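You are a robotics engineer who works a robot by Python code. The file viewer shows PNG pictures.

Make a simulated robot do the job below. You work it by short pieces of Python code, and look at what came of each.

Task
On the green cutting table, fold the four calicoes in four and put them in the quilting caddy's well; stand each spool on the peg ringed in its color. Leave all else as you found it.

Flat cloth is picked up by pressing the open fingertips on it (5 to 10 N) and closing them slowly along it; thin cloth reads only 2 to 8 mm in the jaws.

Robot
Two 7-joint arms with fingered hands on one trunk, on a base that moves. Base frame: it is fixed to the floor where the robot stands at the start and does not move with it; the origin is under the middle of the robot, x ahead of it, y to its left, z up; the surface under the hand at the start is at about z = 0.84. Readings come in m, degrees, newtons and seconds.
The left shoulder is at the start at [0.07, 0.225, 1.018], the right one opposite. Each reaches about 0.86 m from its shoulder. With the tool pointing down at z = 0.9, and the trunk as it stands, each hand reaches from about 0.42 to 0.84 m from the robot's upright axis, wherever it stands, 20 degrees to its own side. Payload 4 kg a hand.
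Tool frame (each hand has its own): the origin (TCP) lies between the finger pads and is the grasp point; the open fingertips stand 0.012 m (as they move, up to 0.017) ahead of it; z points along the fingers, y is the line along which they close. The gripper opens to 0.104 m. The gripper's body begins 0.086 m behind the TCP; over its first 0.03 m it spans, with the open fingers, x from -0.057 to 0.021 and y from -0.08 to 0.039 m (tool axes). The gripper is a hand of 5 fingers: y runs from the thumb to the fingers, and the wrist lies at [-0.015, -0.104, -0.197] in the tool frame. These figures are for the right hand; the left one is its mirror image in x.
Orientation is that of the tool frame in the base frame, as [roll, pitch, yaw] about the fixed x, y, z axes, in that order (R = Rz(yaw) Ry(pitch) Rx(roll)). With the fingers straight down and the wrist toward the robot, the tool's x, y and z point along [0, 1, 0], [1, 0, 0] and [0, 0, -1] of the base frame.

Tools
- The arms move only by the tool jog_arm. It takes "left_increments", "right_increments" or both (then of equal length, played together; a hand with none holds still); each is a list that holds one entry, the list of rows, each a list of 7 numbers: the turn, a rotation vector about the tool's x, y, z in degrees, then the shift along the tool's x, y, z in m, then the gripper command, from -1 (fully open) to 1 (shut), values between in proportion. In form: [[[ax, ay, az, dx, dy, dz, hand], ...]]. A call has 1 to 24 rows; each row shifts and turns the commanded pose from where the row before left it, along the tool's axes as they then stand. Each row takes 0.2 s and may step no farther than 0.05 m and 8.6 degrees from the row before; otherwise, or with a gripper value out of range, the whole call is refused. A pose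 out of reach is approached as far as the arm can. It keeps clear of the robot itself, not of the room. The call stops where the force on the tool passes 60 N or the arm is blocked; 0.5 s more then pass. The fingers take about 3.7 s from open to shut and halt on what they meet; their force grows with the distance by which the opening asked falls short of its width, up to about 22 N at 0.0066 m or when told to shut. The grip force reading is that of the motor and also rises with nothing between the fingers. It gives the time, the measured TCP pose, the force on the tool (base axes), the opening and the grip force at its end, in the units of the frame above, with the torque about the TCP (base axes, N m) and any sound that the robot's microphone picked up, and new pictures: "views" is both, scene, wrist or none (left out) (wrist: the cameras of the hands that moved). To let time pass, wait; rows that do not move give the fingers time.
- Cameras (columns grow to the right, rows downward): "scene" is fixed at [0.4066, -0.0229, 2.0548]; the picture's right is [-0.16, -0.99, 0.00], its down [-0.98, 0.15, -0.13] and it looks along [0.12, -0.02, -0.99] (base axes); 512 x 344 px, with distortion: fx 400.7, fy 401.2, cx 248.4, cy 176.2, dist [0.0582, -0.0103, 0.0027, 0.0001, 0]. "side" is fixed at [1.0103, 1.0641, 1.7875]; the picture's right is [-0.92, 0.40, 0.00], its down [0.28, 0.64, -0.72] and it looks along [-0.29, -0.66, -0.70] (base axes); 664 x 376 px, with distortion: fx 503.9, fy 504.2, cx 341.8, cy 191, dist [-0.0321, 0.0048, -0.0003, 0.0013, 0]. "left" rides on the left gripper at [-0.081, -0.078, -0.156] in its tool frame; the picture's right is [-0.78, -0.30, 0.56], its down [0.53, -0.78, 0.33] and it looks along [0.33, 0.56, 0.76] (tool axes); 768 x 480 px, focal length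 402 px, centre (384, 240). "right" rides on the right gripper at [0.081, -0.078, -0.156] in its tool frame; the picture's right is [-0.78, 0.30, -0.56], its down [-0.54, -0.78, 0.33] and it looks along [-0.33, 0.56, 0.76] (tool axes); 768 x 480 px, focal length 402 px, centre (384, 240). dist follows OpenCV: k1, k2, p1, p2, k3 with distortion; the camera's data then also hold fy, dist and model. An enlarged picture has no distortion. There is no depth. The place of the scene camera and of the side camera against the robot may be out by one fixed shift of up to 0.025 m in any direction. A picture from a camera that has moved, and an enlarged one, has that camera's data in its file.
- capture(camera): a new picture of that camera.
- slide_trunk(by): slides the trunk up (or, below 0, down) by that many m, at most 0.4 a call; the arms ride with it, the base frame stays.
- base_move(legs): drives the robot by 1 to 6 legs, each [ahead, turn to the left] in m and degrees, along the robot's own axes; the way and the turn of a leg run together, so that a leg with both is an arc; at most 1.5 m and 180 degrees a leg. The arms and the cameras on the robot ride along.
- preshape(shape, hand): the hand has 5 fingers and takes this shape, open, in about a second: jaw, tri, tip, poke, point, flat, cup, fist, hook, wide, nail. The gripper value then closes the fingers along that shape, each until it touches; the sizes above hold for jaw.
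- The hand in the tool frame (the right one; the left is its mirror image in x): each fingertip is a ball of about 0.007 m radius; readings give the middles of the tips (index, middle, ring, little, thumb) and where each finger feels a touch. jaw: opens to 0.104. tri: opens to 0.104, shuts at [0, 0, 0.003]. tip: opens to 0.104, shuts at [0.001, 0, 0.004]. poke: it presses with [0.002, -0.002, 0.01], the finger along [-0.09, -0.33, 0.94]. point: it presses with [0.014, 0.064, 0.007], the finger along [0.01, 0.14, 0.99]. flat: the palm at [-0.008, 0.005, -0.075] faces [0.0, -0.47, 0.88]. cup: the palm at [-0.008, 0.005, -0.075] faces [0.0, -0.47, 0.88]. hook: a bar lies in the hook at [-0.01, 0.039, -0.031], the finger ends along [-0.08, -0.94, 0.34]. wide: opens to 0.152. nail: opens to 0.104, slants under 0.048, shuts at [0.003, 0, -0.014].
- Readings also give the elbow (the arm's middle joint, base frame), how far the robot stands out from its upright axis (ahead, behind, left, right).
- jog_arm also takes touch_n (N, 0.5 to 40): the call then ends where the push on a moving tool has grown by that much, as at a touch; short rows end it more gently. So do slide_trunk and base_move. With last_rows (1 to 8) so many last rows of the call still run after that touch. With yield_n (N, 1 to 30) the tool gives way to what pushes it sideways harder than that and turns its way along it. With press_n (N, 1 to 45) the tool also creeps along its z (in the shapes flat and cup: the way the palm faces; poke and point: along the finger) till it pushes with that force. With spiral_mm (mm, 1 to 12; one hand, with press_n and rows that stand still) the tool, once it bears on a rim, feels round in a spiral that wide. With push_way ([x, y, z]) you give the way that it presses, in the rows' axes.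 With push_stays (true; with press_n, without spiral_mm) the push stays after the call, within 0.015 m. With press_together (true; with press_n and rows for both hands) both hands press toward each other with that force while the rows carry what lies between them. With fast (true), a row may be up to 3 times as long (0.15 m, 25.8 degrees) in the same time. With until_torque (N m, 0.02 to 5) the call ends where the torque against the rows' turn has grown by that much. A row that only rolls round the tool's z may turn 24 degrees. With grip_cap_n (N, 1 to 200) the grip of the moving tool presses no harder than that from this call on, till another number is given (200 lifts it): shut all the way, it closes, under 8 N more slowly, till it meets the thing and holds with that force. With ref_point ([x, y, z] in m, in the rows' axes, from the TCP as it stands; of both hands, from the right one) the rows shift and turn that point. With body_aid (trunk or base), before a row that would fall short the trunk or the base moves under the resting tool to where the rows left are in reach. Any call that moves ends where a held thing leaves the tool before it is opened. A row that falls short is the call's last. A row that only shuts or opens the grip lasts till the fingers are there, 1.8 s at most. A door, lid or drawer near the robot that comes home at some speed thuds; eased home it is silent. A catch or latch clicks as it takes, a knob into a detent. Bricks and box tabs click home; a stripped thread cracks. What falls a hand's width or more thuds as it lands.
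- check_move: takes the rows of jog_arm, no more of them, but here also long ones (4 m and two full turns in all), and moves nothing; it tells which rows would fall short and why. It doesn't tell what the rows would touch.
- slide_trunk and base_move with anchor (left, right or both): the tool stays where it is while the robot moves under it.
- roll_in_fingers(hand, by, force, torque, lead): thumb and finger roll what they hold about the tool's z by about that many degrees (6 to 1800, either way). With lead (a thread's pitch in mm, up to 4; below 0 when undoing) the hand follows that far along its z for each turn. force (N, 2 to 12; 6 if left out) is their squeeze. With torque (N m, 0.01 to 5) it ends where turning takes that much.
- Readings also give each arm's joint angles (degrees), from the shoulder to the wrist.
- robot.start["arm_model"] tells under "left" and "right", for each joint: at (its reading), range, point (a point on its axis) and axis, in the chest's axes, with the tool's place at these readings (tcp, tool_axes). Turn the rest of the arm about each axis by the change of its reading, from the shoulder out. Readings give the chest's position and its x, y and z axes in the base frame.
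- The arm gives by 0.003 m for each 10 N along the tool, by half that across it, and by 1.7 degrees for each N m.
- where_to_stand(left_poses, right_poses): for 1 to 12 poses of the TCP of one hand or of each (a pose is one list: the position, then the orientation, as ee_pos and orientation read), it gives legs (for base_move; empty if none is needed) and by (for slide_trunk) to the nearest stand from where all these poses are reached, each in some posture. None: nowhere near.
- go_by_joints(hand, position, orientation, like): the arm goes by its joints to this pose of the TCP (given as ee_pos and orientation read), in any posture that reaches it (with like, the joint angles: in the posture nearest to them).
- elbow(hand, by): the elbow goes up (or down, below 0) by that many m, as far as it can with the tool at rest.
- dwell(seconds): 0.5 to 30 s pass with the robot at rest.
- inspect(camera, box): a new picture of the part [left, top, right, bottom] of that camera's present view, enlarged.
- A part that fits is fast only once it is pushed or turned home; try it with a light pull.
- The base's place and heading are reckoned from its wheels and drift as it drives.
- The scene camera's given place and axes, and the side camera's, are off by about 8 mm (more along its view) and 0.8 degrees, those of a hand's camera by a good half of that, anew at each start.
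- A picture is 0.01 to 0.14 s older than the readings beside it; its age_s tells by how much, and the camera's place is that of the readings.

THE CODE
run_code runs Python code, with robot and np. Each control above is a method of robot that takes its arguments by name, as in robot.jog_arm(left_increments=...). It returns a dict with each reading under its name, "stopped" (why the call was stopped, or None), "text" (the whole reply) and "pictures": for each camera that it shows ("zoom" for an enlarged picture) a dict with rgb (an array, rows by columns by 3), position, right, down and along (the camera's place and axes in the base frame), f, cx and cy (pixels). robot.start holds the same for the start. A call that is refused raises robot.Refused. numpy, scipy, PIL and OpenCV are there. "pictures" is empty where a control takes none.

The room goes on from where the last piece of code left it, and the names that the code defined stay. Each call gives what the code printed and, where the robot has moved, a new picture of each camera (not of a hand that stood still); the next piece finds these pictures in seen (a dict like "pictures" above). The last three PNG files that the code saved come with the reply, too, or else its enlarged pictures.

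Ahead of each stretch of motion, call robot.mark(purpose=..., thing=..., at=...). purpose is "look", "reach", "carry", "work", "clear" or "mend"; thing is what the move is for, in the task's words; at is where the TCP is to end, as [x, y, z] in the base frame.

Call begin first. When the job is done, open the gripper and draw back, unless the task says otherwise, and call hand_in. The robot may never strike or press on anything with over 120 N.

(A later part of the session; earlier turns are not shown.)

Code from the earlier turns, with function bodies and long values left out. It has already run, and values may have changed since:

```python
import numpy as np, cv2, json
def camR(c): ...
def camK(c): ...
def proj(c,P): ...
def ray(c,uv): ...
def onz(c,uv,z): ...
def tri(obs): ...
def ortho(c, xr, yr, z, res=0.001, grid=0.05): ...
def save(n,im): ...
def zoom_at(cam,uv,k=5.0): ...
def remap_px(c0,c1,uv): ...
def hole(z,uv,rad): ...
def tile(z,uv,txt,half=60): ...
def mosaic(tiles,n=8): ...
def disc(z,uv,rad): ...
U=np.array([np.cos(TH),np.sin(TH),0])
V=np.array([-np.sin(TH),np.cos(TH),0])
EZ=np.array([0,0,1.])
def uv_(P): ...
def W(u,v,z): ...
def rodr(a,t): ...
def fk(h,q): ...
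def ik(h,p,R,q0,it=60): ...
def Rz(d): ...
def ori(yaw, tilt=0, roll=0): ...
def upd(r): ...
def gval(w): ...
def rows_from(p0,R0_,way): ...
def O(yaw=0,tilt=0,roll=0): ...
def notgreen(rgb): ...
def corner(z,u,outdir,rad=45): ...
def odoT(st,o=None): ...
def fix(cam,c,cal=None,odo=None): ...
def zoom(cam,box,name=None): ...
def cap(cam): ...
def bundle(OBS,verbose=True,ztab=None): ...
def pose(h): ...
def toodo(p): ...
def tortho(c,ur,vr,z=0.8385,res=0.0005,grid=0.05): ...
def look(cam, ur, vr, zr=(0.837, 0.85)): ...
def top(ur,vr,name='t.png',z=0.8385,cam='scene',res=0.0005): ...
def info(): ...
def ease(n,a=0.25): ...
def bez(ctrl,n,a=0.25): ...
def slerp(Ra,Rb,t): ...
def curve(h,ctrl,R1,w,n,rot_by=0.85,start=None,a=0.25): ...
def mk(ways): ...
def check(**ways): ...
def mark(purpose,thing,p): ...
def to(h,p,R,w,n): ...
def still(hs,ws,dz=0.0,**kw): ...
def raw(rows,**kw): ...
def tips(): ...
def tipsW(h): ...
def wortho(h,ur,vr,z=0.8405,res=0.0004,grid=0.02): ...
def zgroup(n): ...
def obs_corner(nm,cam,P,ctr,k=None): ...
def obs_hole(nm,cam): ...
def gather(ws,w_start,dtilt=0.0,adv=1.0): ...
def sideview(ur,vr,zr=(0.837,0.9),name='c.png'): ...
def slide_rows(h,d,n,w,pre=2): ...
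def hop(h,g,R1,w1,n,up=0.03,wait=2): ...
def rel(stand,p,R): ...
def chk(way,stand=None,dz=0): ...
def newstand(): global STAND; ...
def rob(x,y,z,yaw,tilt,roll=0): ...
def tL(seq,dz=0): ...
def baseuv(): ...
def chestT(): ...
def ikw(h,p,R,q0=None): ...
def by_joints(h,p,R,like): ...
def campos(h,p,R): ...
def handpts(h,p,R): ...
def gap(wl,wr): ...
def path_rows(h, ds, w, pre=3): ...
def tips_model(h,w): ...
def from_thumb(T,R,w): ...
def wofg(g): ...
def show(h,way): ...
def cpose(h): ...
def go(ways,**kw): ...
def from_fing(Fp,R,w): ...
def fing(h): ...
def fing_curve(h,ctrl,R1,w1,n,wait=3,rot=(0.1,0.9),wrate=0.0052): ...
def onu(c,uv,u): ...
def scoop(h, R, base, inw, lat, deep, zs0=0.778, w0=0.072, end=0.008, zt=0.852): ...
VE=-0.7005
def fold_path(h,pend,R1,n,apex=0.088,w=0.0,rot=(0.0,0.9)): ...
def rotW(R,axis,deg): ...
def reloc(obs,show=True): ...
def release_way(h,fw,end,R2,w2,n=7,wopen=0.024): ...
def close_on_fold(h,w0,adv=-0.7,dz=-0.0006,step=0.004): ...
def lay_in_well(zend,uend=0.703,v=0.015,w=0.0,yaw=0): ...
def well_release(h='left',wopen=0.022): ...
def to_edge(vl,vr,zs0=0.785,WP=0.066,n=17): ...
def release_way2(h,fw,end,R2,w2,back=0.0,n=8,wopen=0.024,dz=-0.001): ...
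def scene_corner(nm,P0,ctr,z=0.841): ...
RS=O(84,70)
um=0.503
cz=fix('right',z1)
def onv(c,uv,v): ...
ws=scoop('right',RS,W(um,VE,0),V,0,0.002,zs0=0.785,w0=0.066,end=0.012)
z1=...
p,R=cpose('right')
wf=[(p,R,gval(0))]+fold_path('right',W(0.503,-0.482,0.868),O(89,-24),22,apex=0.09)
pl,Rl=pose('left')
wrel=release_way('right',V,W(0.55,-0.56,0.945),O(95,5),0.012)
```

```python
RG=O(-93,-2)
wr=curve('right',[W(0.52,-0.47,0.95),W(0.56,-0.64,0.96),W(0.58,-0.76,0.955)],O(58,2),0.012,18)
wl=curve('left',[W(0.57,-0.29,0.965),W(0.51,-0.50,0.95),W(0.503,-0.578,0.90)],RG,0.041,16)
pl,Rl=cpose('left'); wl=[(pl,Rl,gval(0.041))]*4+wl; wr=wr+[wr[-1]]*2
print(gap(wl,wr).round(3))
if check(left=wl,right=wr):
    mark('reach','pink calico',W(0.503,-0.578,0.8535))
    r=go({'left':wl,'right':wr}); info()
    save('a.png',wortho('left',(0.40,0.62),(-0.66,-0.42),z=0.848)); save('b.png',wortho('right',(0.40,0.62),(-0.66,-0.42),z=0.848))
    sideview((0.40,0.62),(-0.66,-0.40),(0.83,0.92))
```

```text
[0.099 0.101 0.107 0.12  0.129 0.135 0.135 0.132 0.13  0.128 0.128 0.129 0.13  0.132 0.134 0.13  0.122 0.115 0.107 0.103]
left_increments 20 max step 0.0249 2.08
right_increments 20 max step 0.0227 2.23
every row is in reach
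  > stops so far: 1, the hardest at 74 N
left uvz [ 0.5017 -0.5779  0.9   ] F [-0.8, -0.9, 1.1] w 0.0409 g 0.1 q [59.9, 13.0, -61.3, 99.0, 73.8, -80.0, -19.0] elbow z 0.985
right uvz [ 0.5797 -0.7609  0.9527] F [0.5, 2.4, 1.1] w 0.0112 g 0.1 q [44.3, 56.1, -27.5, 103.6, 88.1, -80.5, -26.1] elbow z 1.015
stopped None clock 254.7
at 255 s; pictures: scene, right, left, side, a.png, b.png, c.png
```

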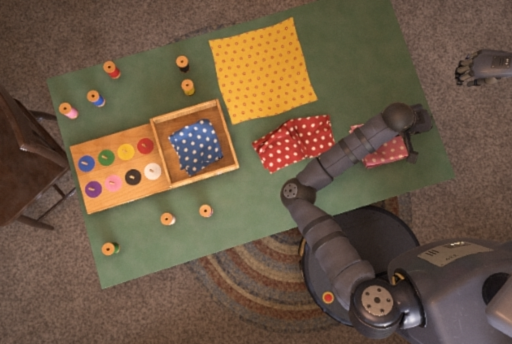

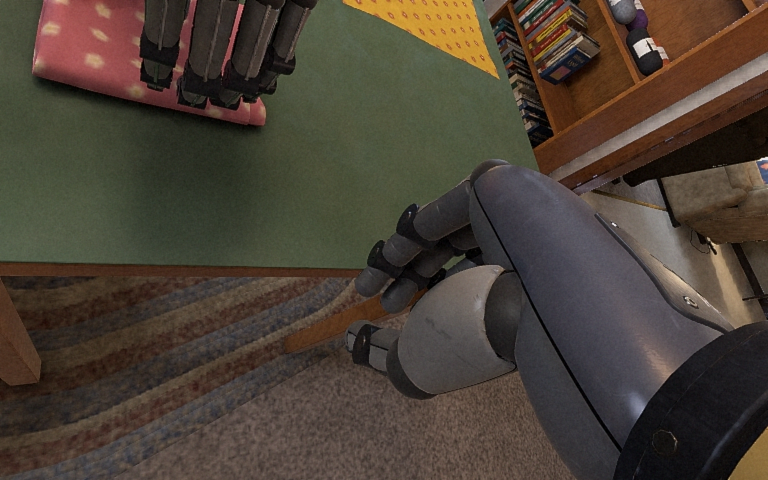

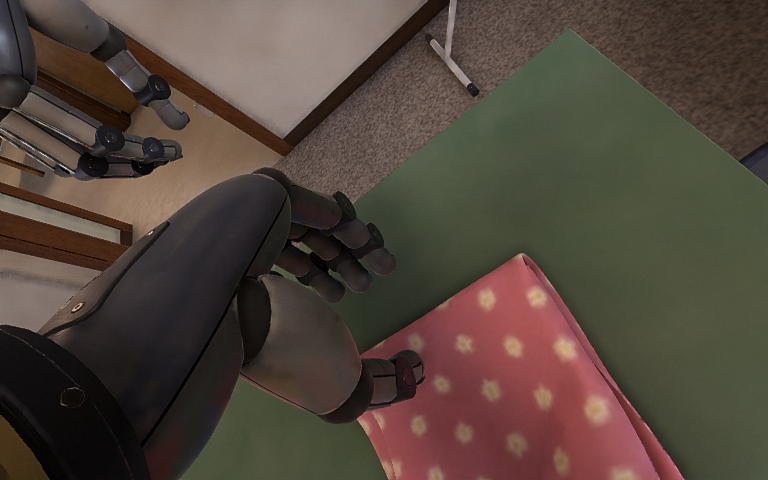

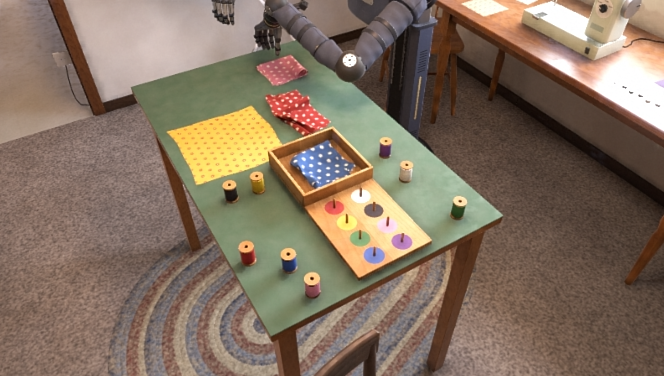

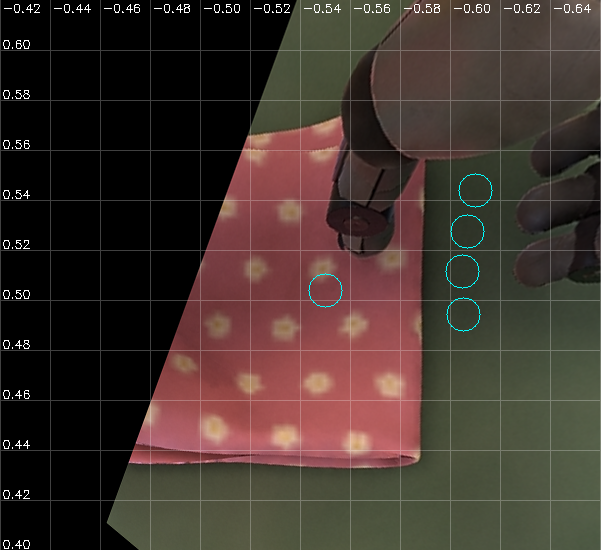

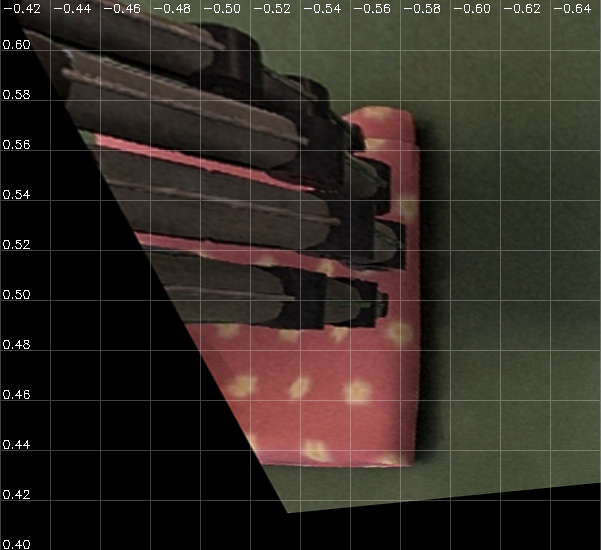

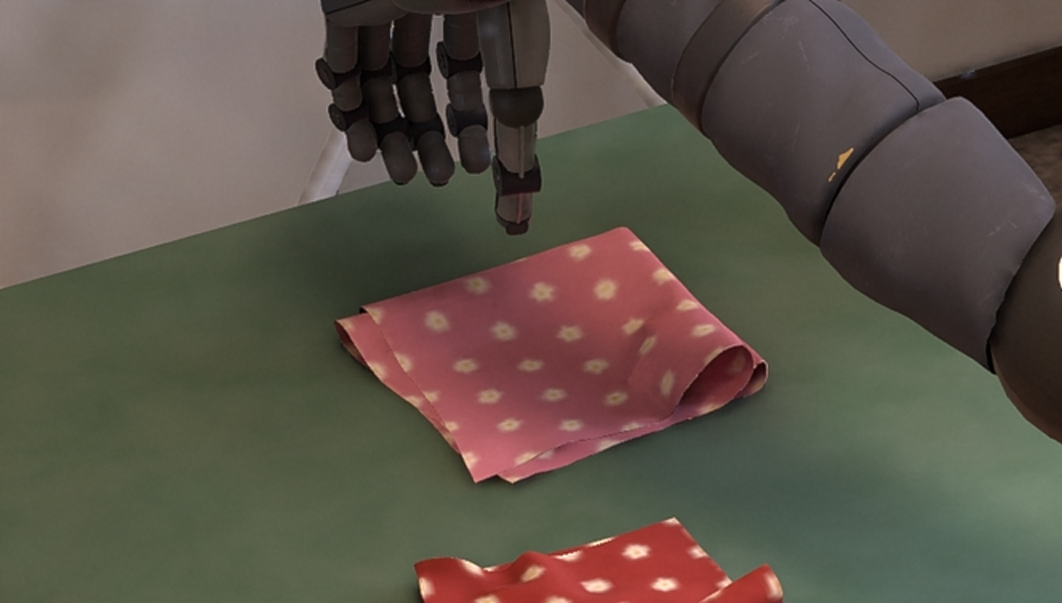

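```python
wd=[(W(0.503,-0.578,z),RG,gval(0.041)) for z in(0.888,0.874,0.863,0.856,0.8535)]
p,R=wd[-1][0],RG
def cof(p,R,w0,adv=-0.7,dz=-0.0006,step=0.004):
    yh=R[:,1].copy(); yh[2]=0; yh/=np.linalg.norm(yh)
    ws=list(np.arange(w0-step,0.007,-step))+[0.003,0,0]
    return [(p+yh*adv*(w0-w)/2+EZ*dz,R,gval(w)) for w in ws]
wc=cof(p,R,0.0405)
r=go({'left':wd+wc}); info()
p,R=cpose('left')
mark('carry','pink calico',W(0.54,0.018,1.04))
r=go({'left':[(p+EZ*z+V*dv,R,gval(0)) for z,dv in((0.0,0),(0.005,0.0),(0.014,0.002),(0.027,0.006),(0.042,0.012))]}); info()
sideview((0.40,0.62),(-0.66,-0.40),(0.83,0.92))
```

```text
> stops so far: 1, the hardest at 74 N
left uvz [ 0.5035 -0.5642  0.853 ] F [0.8, -3.3, 0.3] w 0.0073 g 22.1 q [55.9, 16.2, -63.9, 98.4, 72.1, -75.2, -23.0] elbow z 0.967
right uvz [ 0.5799 -0.7607  0.9528] F [0.4, 2.4, 1.2] w 0.0112 g 0.1 q [44.4, 56.0, -27.6, 103.5, 88.1, -80.5, -26.1] elbow z 1.015
stopped None clock 258.3
  > stops so far: 1, the hardest at 74 N
left uvz [ 0.5028 -0.552   0.895 ] F [0.4, -1.0, -3.2] w 0.0046 g 21.7 q [59.2, 17.5, -61.0, 101.6, 75.5, -79.2, -20.5] elbow z 0.985
right uvz [ 0.5799 -0.7606  0.9528] F [0.4, 2.5, 1.1] w 0.0112 g 0.1 q [44.4, 56.0, -27.6, 103.5, 88.1, -80.5, -26.1] elbow z 1.015
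stopped None clock 259.7
at 260 s; pictures: scene, left, side, c.png
```

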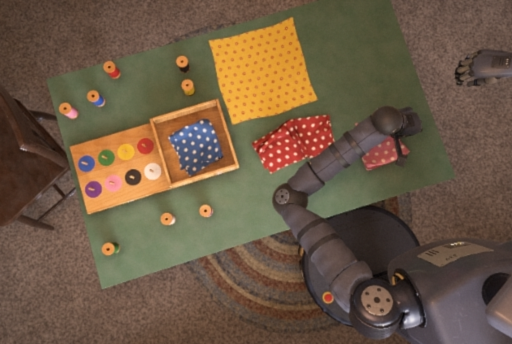

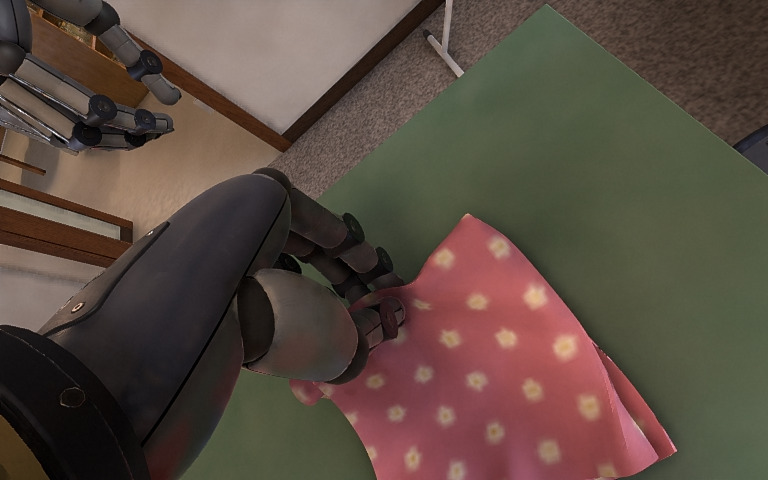

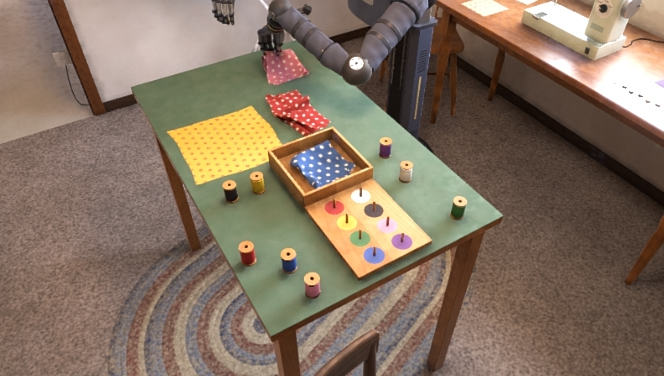

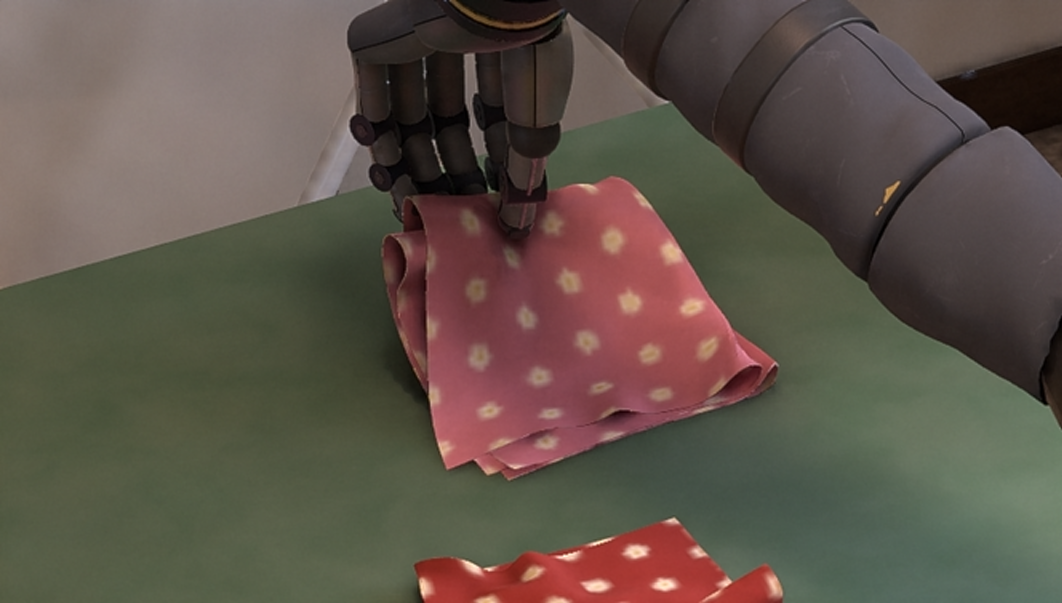

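```python
wl=curve('left',[W(0.503,-0.51,1.03),W(0.52,-0.36,1.06),W(0.54,-0.10,1.05),W(0.545,0.018,1.045)],O(0,-3),0.0,24,a=0.2)
print([np.r_[uv_(p),p[2]].round(3).tolist() for p,_,_ in wl[::3]])
if check(left=wl):
    r=go({'left':wl}); info()
    sideview((0.45,0.78),(-0.12,0.15),(0.85,1.06))
    save('b.png',wortho('left',(0.50,0.80),(-0.13,0.16),z=0.865))
```

```text
[[0.503, -0.549, 0.902], [0.504, -0.519, 0.956], [0.511, -0.444, 1.008], [0.518, -0.356, 1.033], [0.526, -0.265, 1.045], [0.533, -0.174, 1.049], [0.539, -0.082, 1.048], [0.544, -0.004, 1.046]]
left_increments 24 max step 0.0307 4.57
every row is in reach
  > stops so far: 1, the hardest at 74 N
left uvz [0.5454 0.0189 1.0439] F [1.3, -2.0, 0.0] w 0.0044 g 22.2 q [45.1, 88.8, -26.3, 98.2, 86.6, -75.0, 9.2] elbow z 1.142
right uvz [ 0.5799 -0.7604  0.9528] F [0.8, 1.2, 1.0] w 0.0112 g 0.1 q [44.4, 56.0, -27.6, 103.5, 88.1, -80.5, -26.1] elbow z 1.015
stopped None clock 264.9
at 265 s; pictures: scene, left, side, c.png, b.png
```

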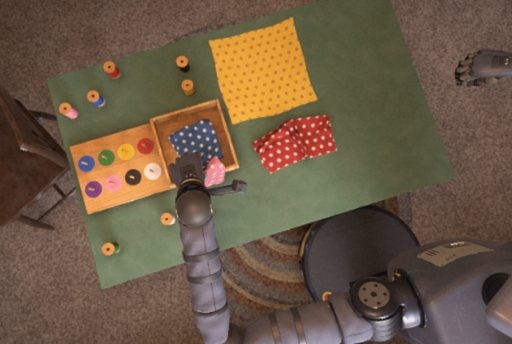

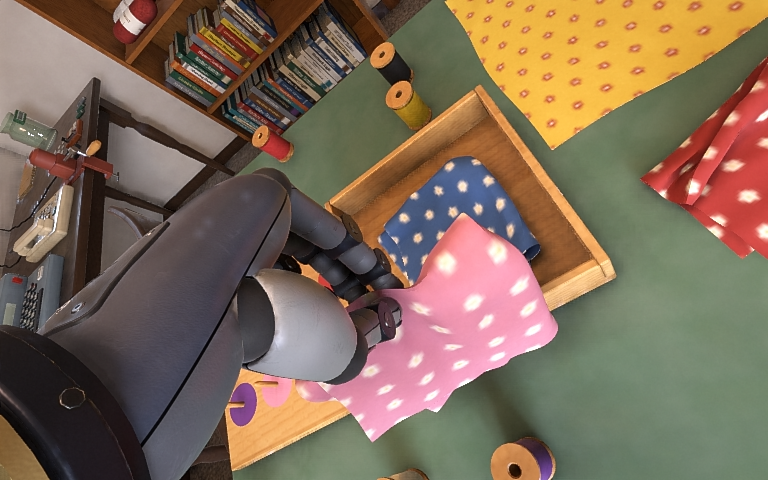

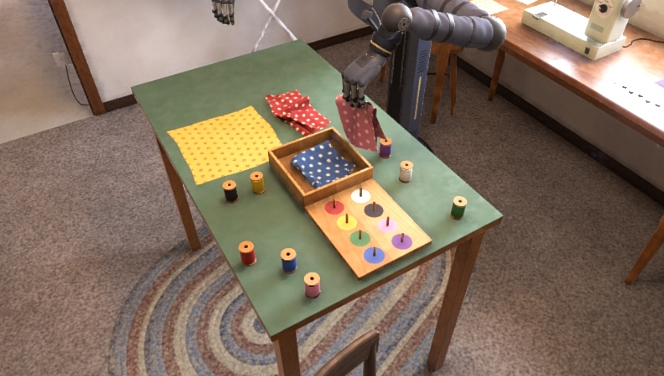

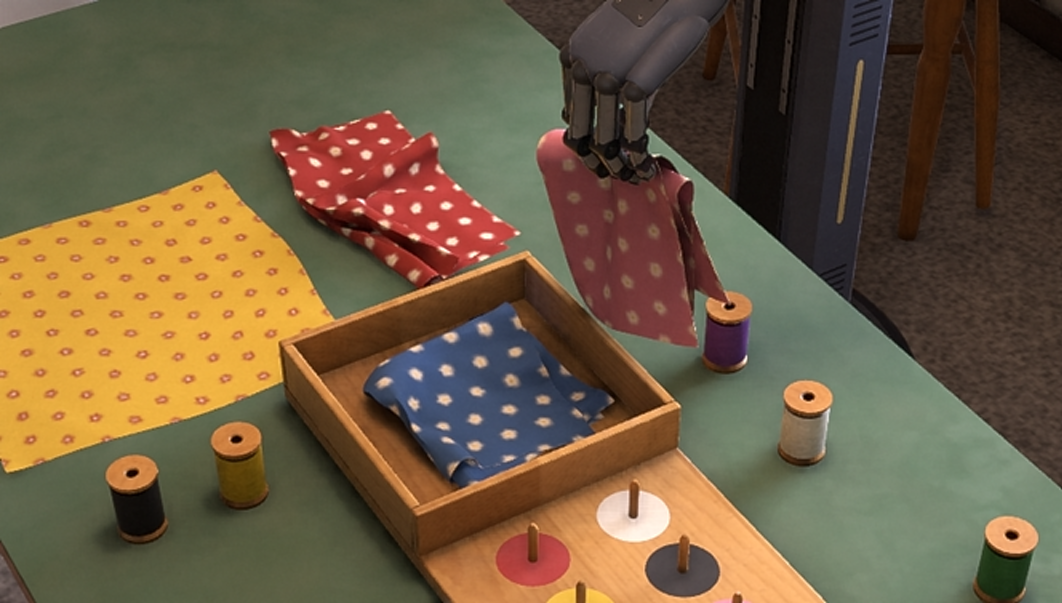

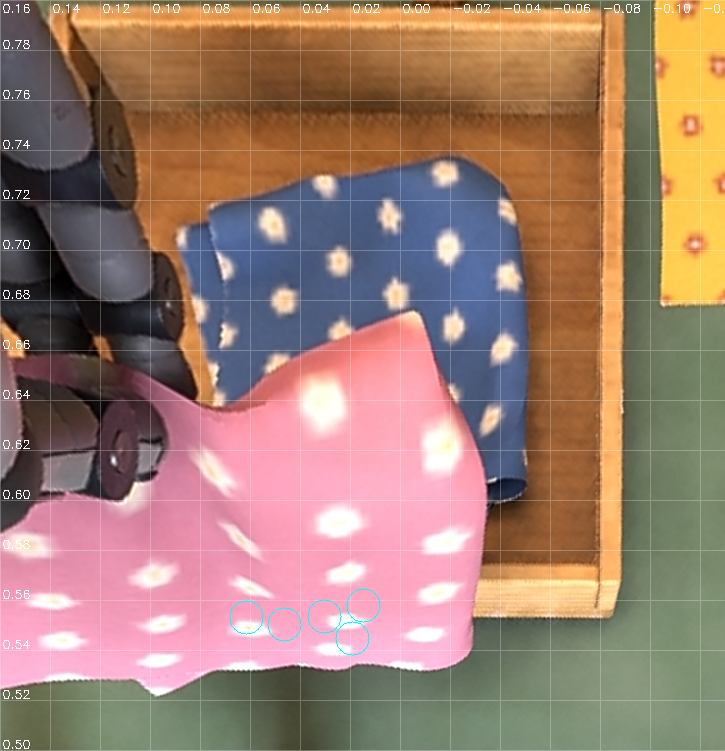

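```python
def lay_dir(ctr,fw,yaw,zend,aend,w=0.0,tsign=-1,t0=4,t1=10):
    # ctr: point on the line through the well's middle; fw: the way the hand travels; aend: final offset along fw from ctr
    pr=[(-0.108,1.032),(-0.092,1.018),(-0.074,1.002),(-0.055,0.986),(-0.036,0.970),(-0.017,0.953),(0.0,0.936),(0.015,0.919),(0.028,0.904),(0.037,0.893),(0.042,0.887),(0.043,0.885)]
    n=len(pr); c=np.array([ctr[0],ctr[1],0])
    return [(c+fw*(a+(aend-0.043)*(i+1)/n)+EZ*(z+(zend-0.885)*(i+1)/n),O(yaw,tsign*min(t1,t0+i*(t1-t0)/6)),gval(w)) for i,(a,z) in enumerate(pr)]
for yaw,t0,t1 in((0,8,16),(0,15,20),(5,22,22)):
    wb=lay_dir(W(0.66,0.012,0),-U,yaw,0.886,0.048,tsign=1,t0=t0,t1=t1)
    w0=curve('left',[W(0.66,0.016,1.055),W(0.775,0.012,1.05),W(0.772,0.012,1.038)],wb[0][1],0.0,11)
    print(yaw,t0,check(left=w0+wb))
```

```text
left_increments 23 max step 0.0258 1.33
every row is in reach
0 8 True
left_increments 23 max step 0.0258 1.9
every row is in reach
0 15 True
left_increments 23 max step 0.0258 2.71
every row is in reach
5 22 True
at 265 s; pictures: scene, side
```

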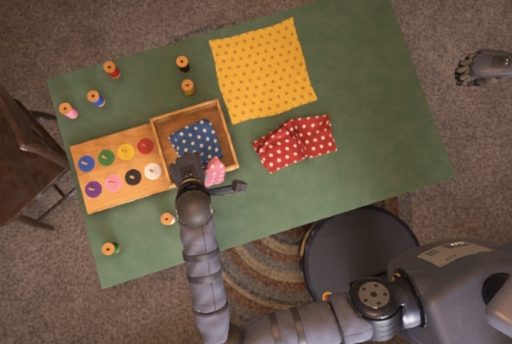

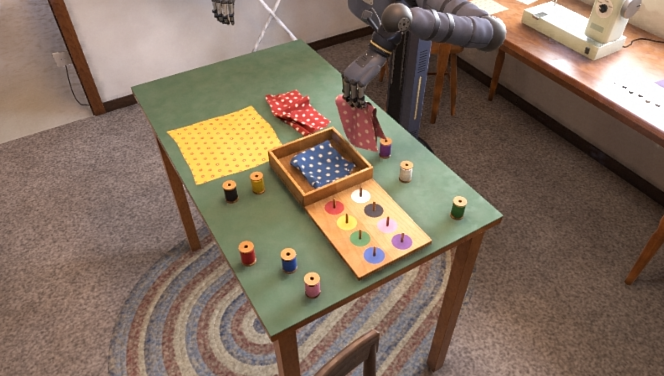

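```python
c=look('side',(0.45,0.78),(-0.12,0.15),(0.85,1.06)); cl=fix('left',cap('left'))
def sp(x,y): return (x/1.6,y/1.6)
for nm,a,b in(('thumb-side left',(725,303),(373,442)),('finger-side left',(696,346),(436,412)),('alt',(725,303),(436,412)),('alt2',(696,346),(373,442)),('right',(600,322),(553,340))):
    P,e=tri([(c,sp(*a)),(cl,b)]); print(nm,np.r_[uv_(P),P[2]].round(3),e)
z=zoom('left',[260,180,600,460]); save('a.png',z['rgb'])
sideview((0.48,0.60),(-0.06,0.10),(0.89,1.06))
```

```text
thumb-side left [0.51  0.105 0.958] [array([ 1.1, -0.1]), array([ 0.4, -2. ])]
finger-side left [0.516 0.08  0.904] [array([-0.9,  0.2]), array([-0.1,  1.3])]
alt [0.502 0.074 0.932] [array([-11.1,   1.1]), array([-2.9, 19.1])]
alt2 [0.524 0.114 0.935] [array([12.1, -2.2]), array([  3.5, -19.9])]
right [ 0.532 -0.019  0.864] [array([-0.5,  0. ]), array([-0. ,  0.7])]
at 265 s; pictures: a.png, c.png
```

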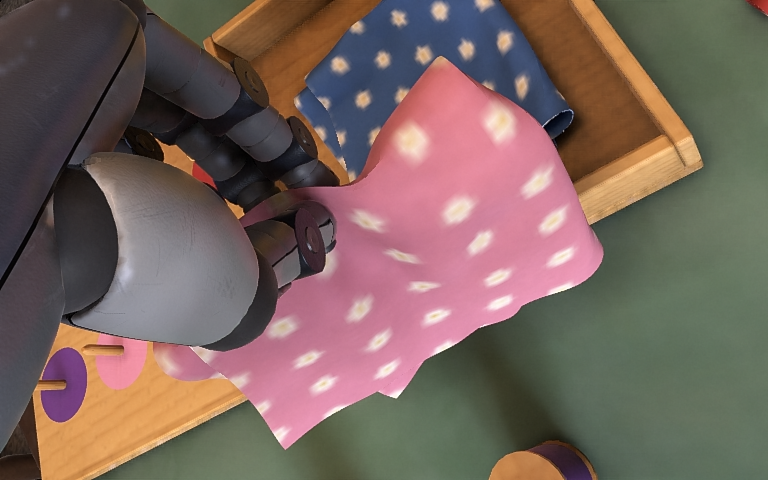

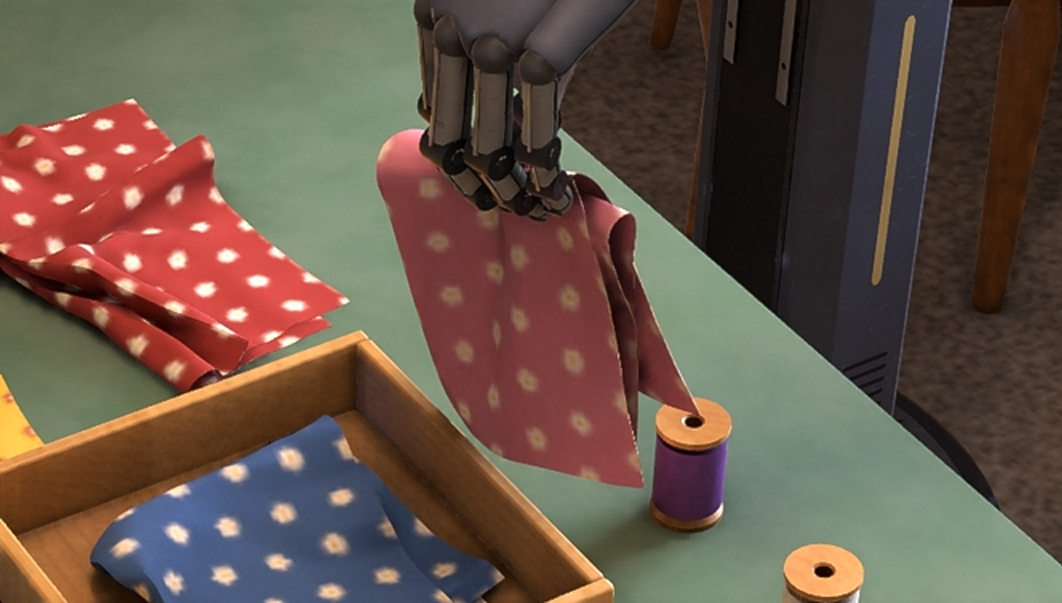

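```python
prof=[(0.757,1.036,12),(0.750,1.022,14),(0.738,1.006,16),(0.723,0.990,17),(0.707,0.975,18),(0.690,0.960,18),(0.673,0.945,18),(0.657,0.930,18),(0.642,0.916,18),(0.629,0.903,18),(0.619,0.894,18),(0.613,0.888,18),(0.611,0.886,18)]
wb=[(W(u,0.012,z),O(0,t),gval(0)) for u,z,t in prof]
w0=curve('left',[W(0.60,0.016,1.062),W(0.74,0.012,1.065),W(0.757,0.012,1.046)],O(0,11),0.0,11)
if check(left=w0+wb[:6]):
    mark('carry','pink calico',wb[-1][0])
    r=go({'left':w0+wb[:6]}); info()
    sideview((0.54,0.80),(-0.10,0.14),(0.85,1.0))
    z=zoom('left',[260,130,640,440]); save('a.png',z['rgb'])
```

```text
left_increments 17 max step 0.0238 2.0
every row is in reach
  > stops so far: 1, the hardest at 74 N
left uvz [0.6898 0.0109 0.96  ] F [0.9, -2.0, 0.2] w 0.0042 g 21.5 q [37.4, 69.1, -25.5, 86.6, 65.7, -47.6, 8.2] elbow z 1.052
right uvz [ 0.5798 -0.7604  0.9529] F [1.2, 2.1, 0.9] w 0.0112 g 0.1 q [44.3, 56.0, -27.6, 103.5, 88.1, -80.5, -26.1] elbow z 1.015
stopped None clock 269.2
at 270 s; pictures: scene, left, side, c.png, a.png
```

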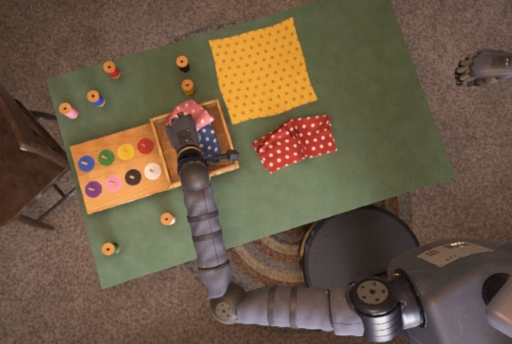

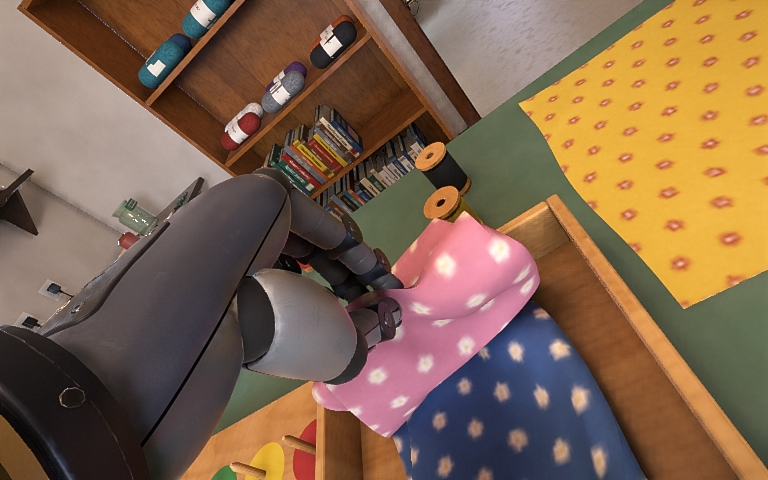

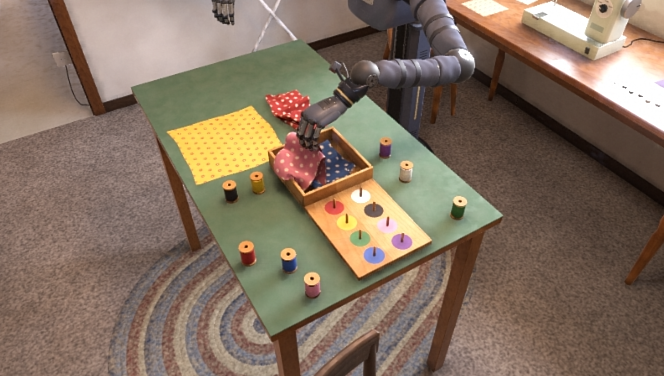

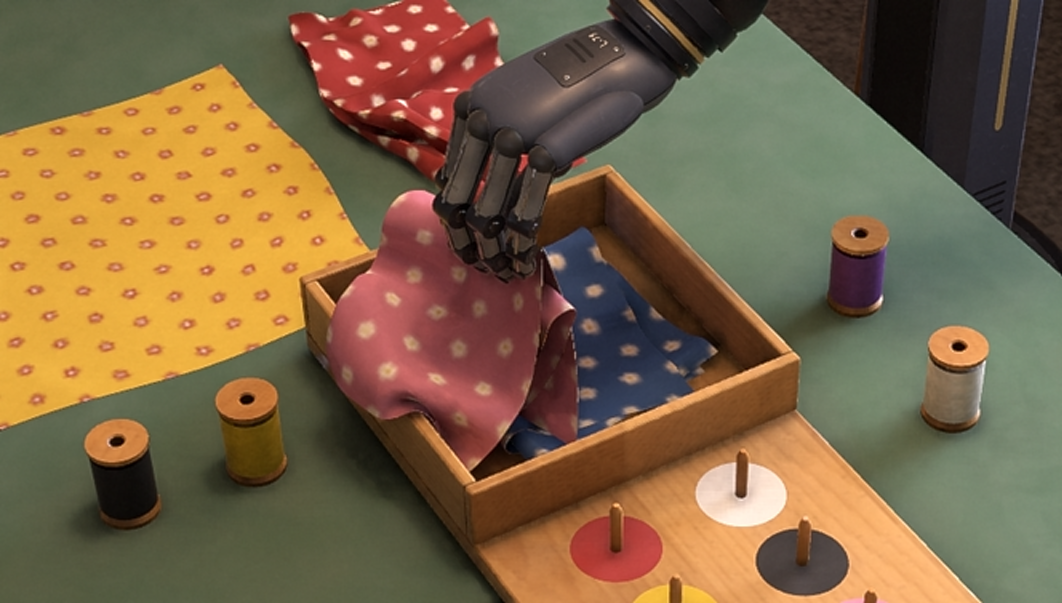

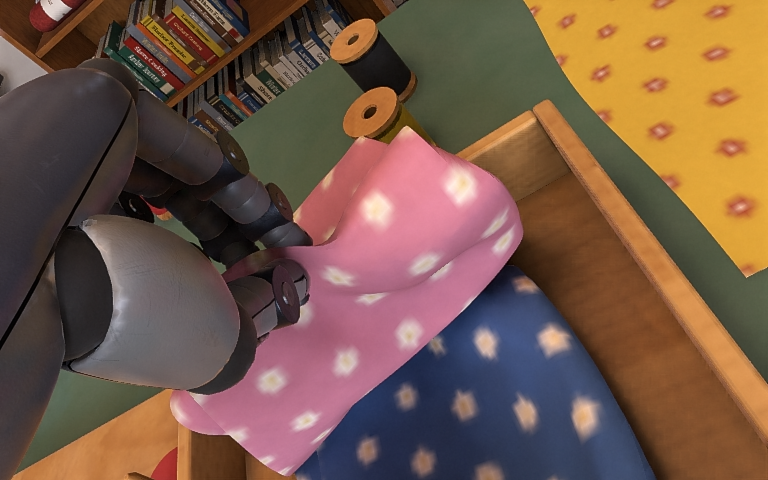

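```python
prof2=[(0.672,0.947,18),(0.655,0.933,18),(0.639,0.919,18),(0.625,0.906,18),(0.615,0.896,18),(0.609,0.889,18),(0.607,0.886,18)]
wb2=[(W(u,0.012,z),O(0,t),gval(0)) for u,z,t in prof2]
r=go({'left':wb2}); info()
sideview((0.54,0.80),(-0.10,0.14),(0.85,0.95))
save('a.png',wortho('left',(0.54,0.80),(-0.11,0.14),z=0.875))
```

```text
> stops so far: 1, the hardest at 74 N
left uvz [0.6072 0.0125 0.8853] F [1.0, -0.3, 0.9] w 0.0042 g 21.4 q [9.1, 89.7, -27.1, 99.9, 59.9, -19.7, 31.0] elbow z 1.132
right uvz [ 0.5799 -0.7605  0.9528] F [1.6, 1.5, 2.2] w 0.0112 g 0.0 q [44.3, 56.0, -27.6, 103.5, 88.1, -80.5, -26.1] elbow z 1.015
stopped None clock 271.4
at 271 s; pictures: scene, left, side, c.png, a.png
```

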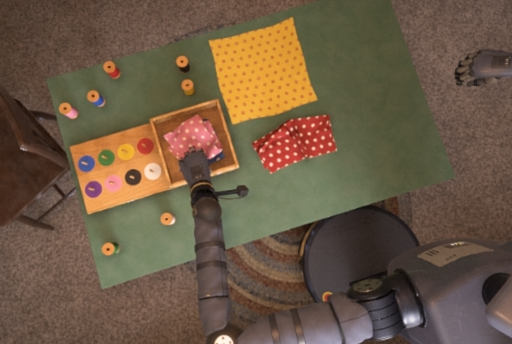

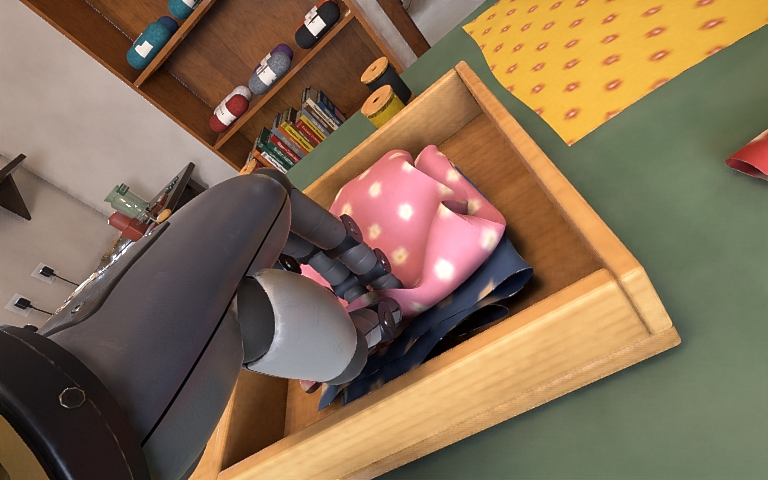

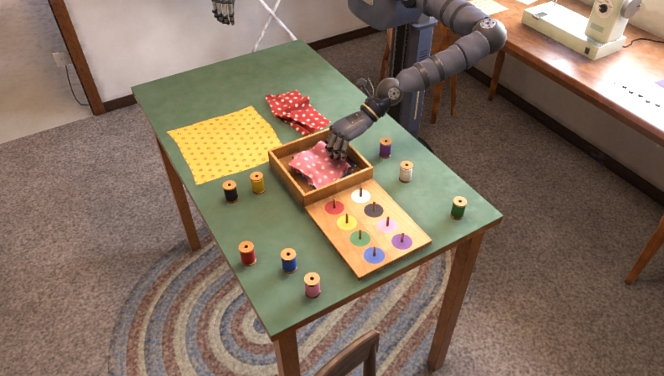

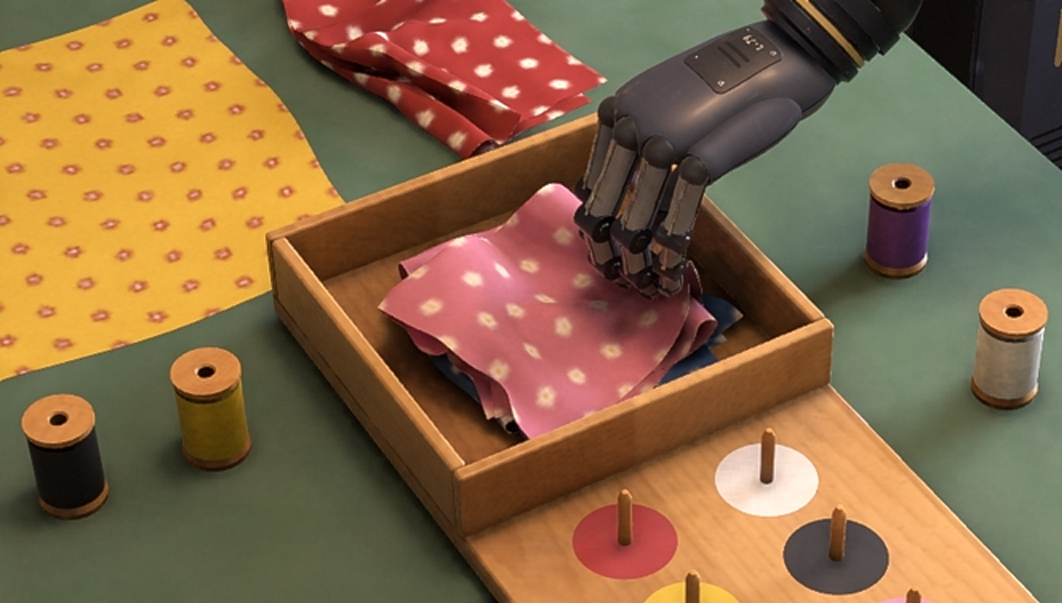

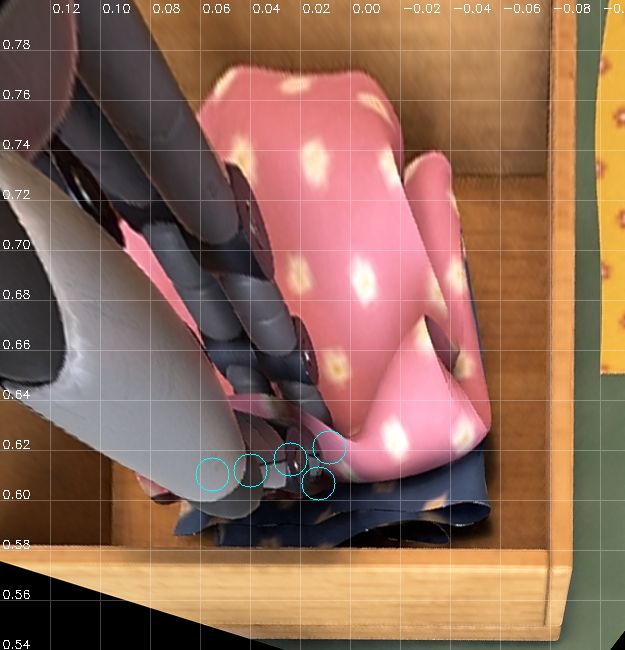

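```python
p,R=cpose('left'); wo=0.022
wrel=[(p,R,gval(wo))]*3+[(p-U*a+EZ*b-V*c,rotW(R,V,t),gval(wo)) for a,b,c,t in((0.002,0.002,0.001,1),(0.007,0.007,0.003,2),(0.012,0.015,0.005,4),(0.017,0.026,0.008,6),(0.021,0.040,0.012,8),(0.024,0.056,0.02,10))]
print([(np.r_[uv_(q+Rq@np.array([0,-0.0185,0.003])),(q+Rq@np.array([0,-0.0185,0.003]))[2]]).round(3).tolist() for q,Rq,_ in wrel[2:]], (wrel[-1][1][:,2]@U))
mark('clear','pink calico',wrel[-1][0])
r=go({'left':wrel}); info()
sideview((0.54,0.80),(-0.10,0.14),(0.85,0.95))
save('a.png',wortho('left',(0.54,0.80),(-0.11,0.14),z=0.88))
```

```text
[[0.591, 0.013, 0.877], [0.588, 0.012, 0.879], [0.583, 0.01, 0.884], [0.578, 0.008, 0.893], [0.573, 0.005, 0.905], [0.569, 0.001, 0.919], [0.565, -0.007, 0.936]] 0.13919293600907565
  > stops so far: 1, the hardest at 74 N
left uvz [ 0.5827 -0.0072  0.942 ] F [0.8, -0.6, -1.0] w 0.0238 g 0.0 q [12.3, 94.2, -19.7, 105.1, 76.5, -38.6, 22.0] elbow z 1.162
right uvz [ 0.5799 -0.7605  0.9529] F [1.8, 1.5, 2.2] w 0.0112 g 0.1 q [44.3, 56.0, -27.6, 103.5, 88.1, -80.5, -26.1] elbow z 1.015
stopped None clock 274.4
at 274 s; pictures: scene, left, side, c.png, a.png
```

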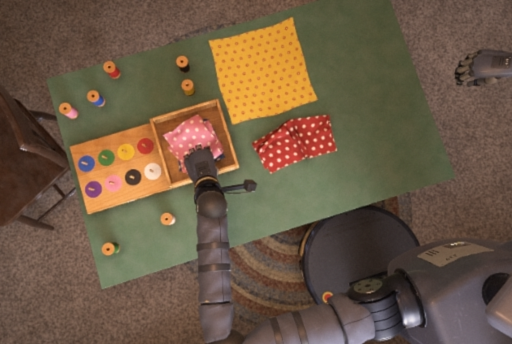

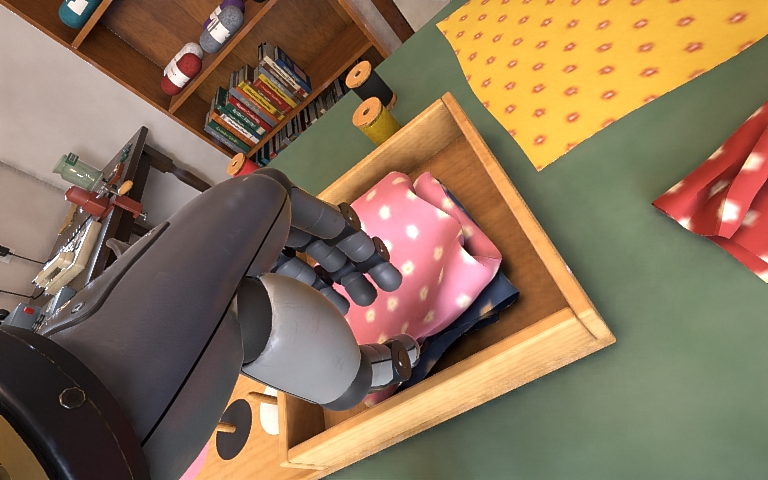

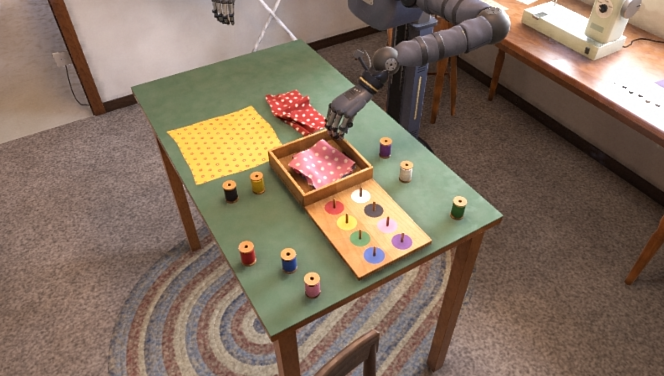

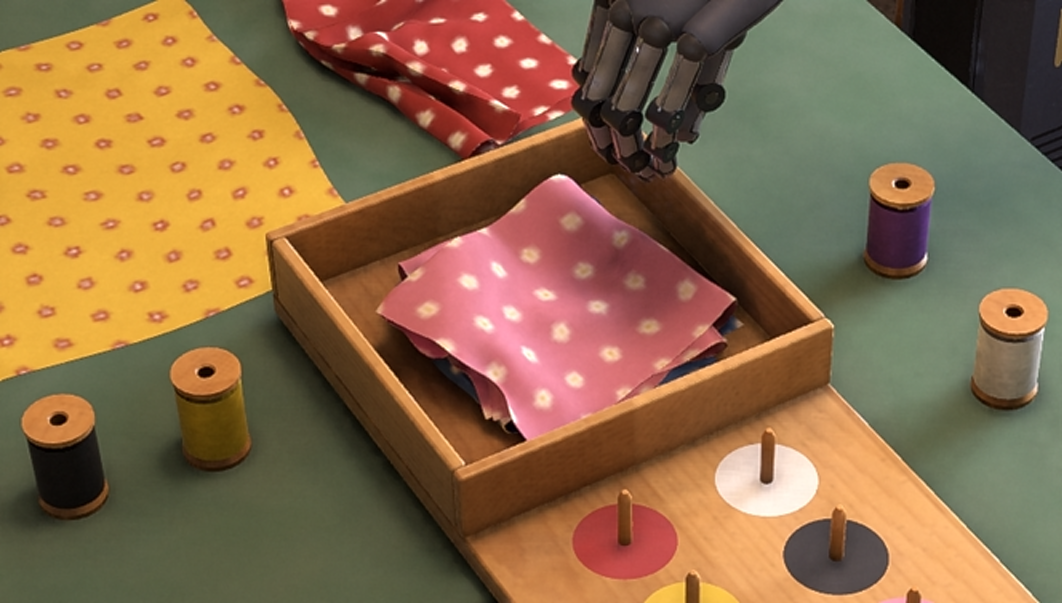

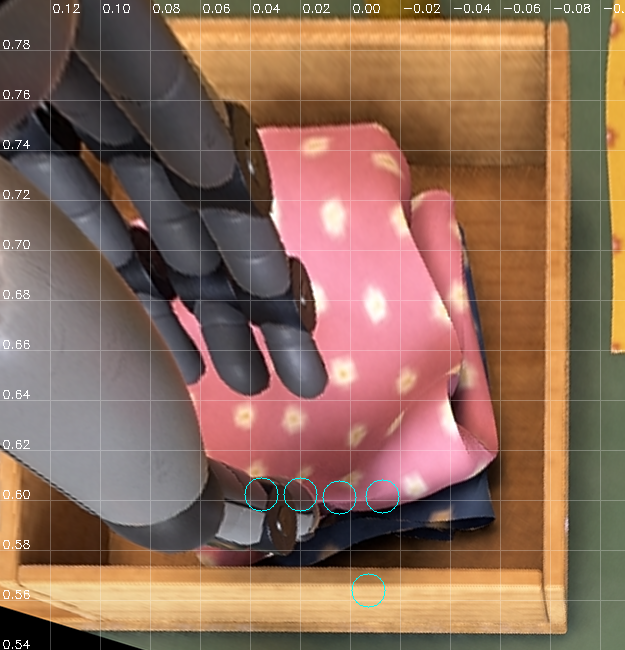

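```python
c=look('side',(0.54,0.80),(-0.10,0.14),(0.85,0.95)); cl=fix('left',cap('left'))
for nm,a,b in(('NR bump',(560,178),(463,228)),('FR top',(378,310),(405,173)),('FR low',(400,265),(430,172)),('flower',(485,324),(412,232)),('flower2',(428,308),(409,196)),('NL',(737,300),(366,403))):
    P,e=tri([(c,sp(*a)),(cl,b)]); print(nm,np.r_[uv_(P),P[2]].round(3),e)
top((0.46,0.72),(-0.44,-0.10),z=0.843,res=0.0004)
sideview((0.49,0.68),(-0.42,-0.13),(0.835,0.88))
```

```text
NR bump [ 0.623 -0.046  0.907] [array([-9.8, -4.8]), array([-2.9, 15.3])]
FR top [ 0.735 -0.022  0.881] [array([-1.4, -0.7]), array([-0.2,  1.5])]
FR low [ 0.712 -0.042  0.886] [array([-1.5, -0.8]), array([-0.3,  1.8])]
flower [ 0.687 -0.002  0.866] [array([-4. , -1.7]), array([-0.8,  4.4])]
flower2 [ 0.712 -0.016  0.877] [array([-3. , -1.6]), array([-0.5,  3.4])]
NL [0.576 0.063 0.878] [array([-3. ,  0.1]), array([-1. ,  3.8])]
at 274 s; pictures: t.png, c.png
```

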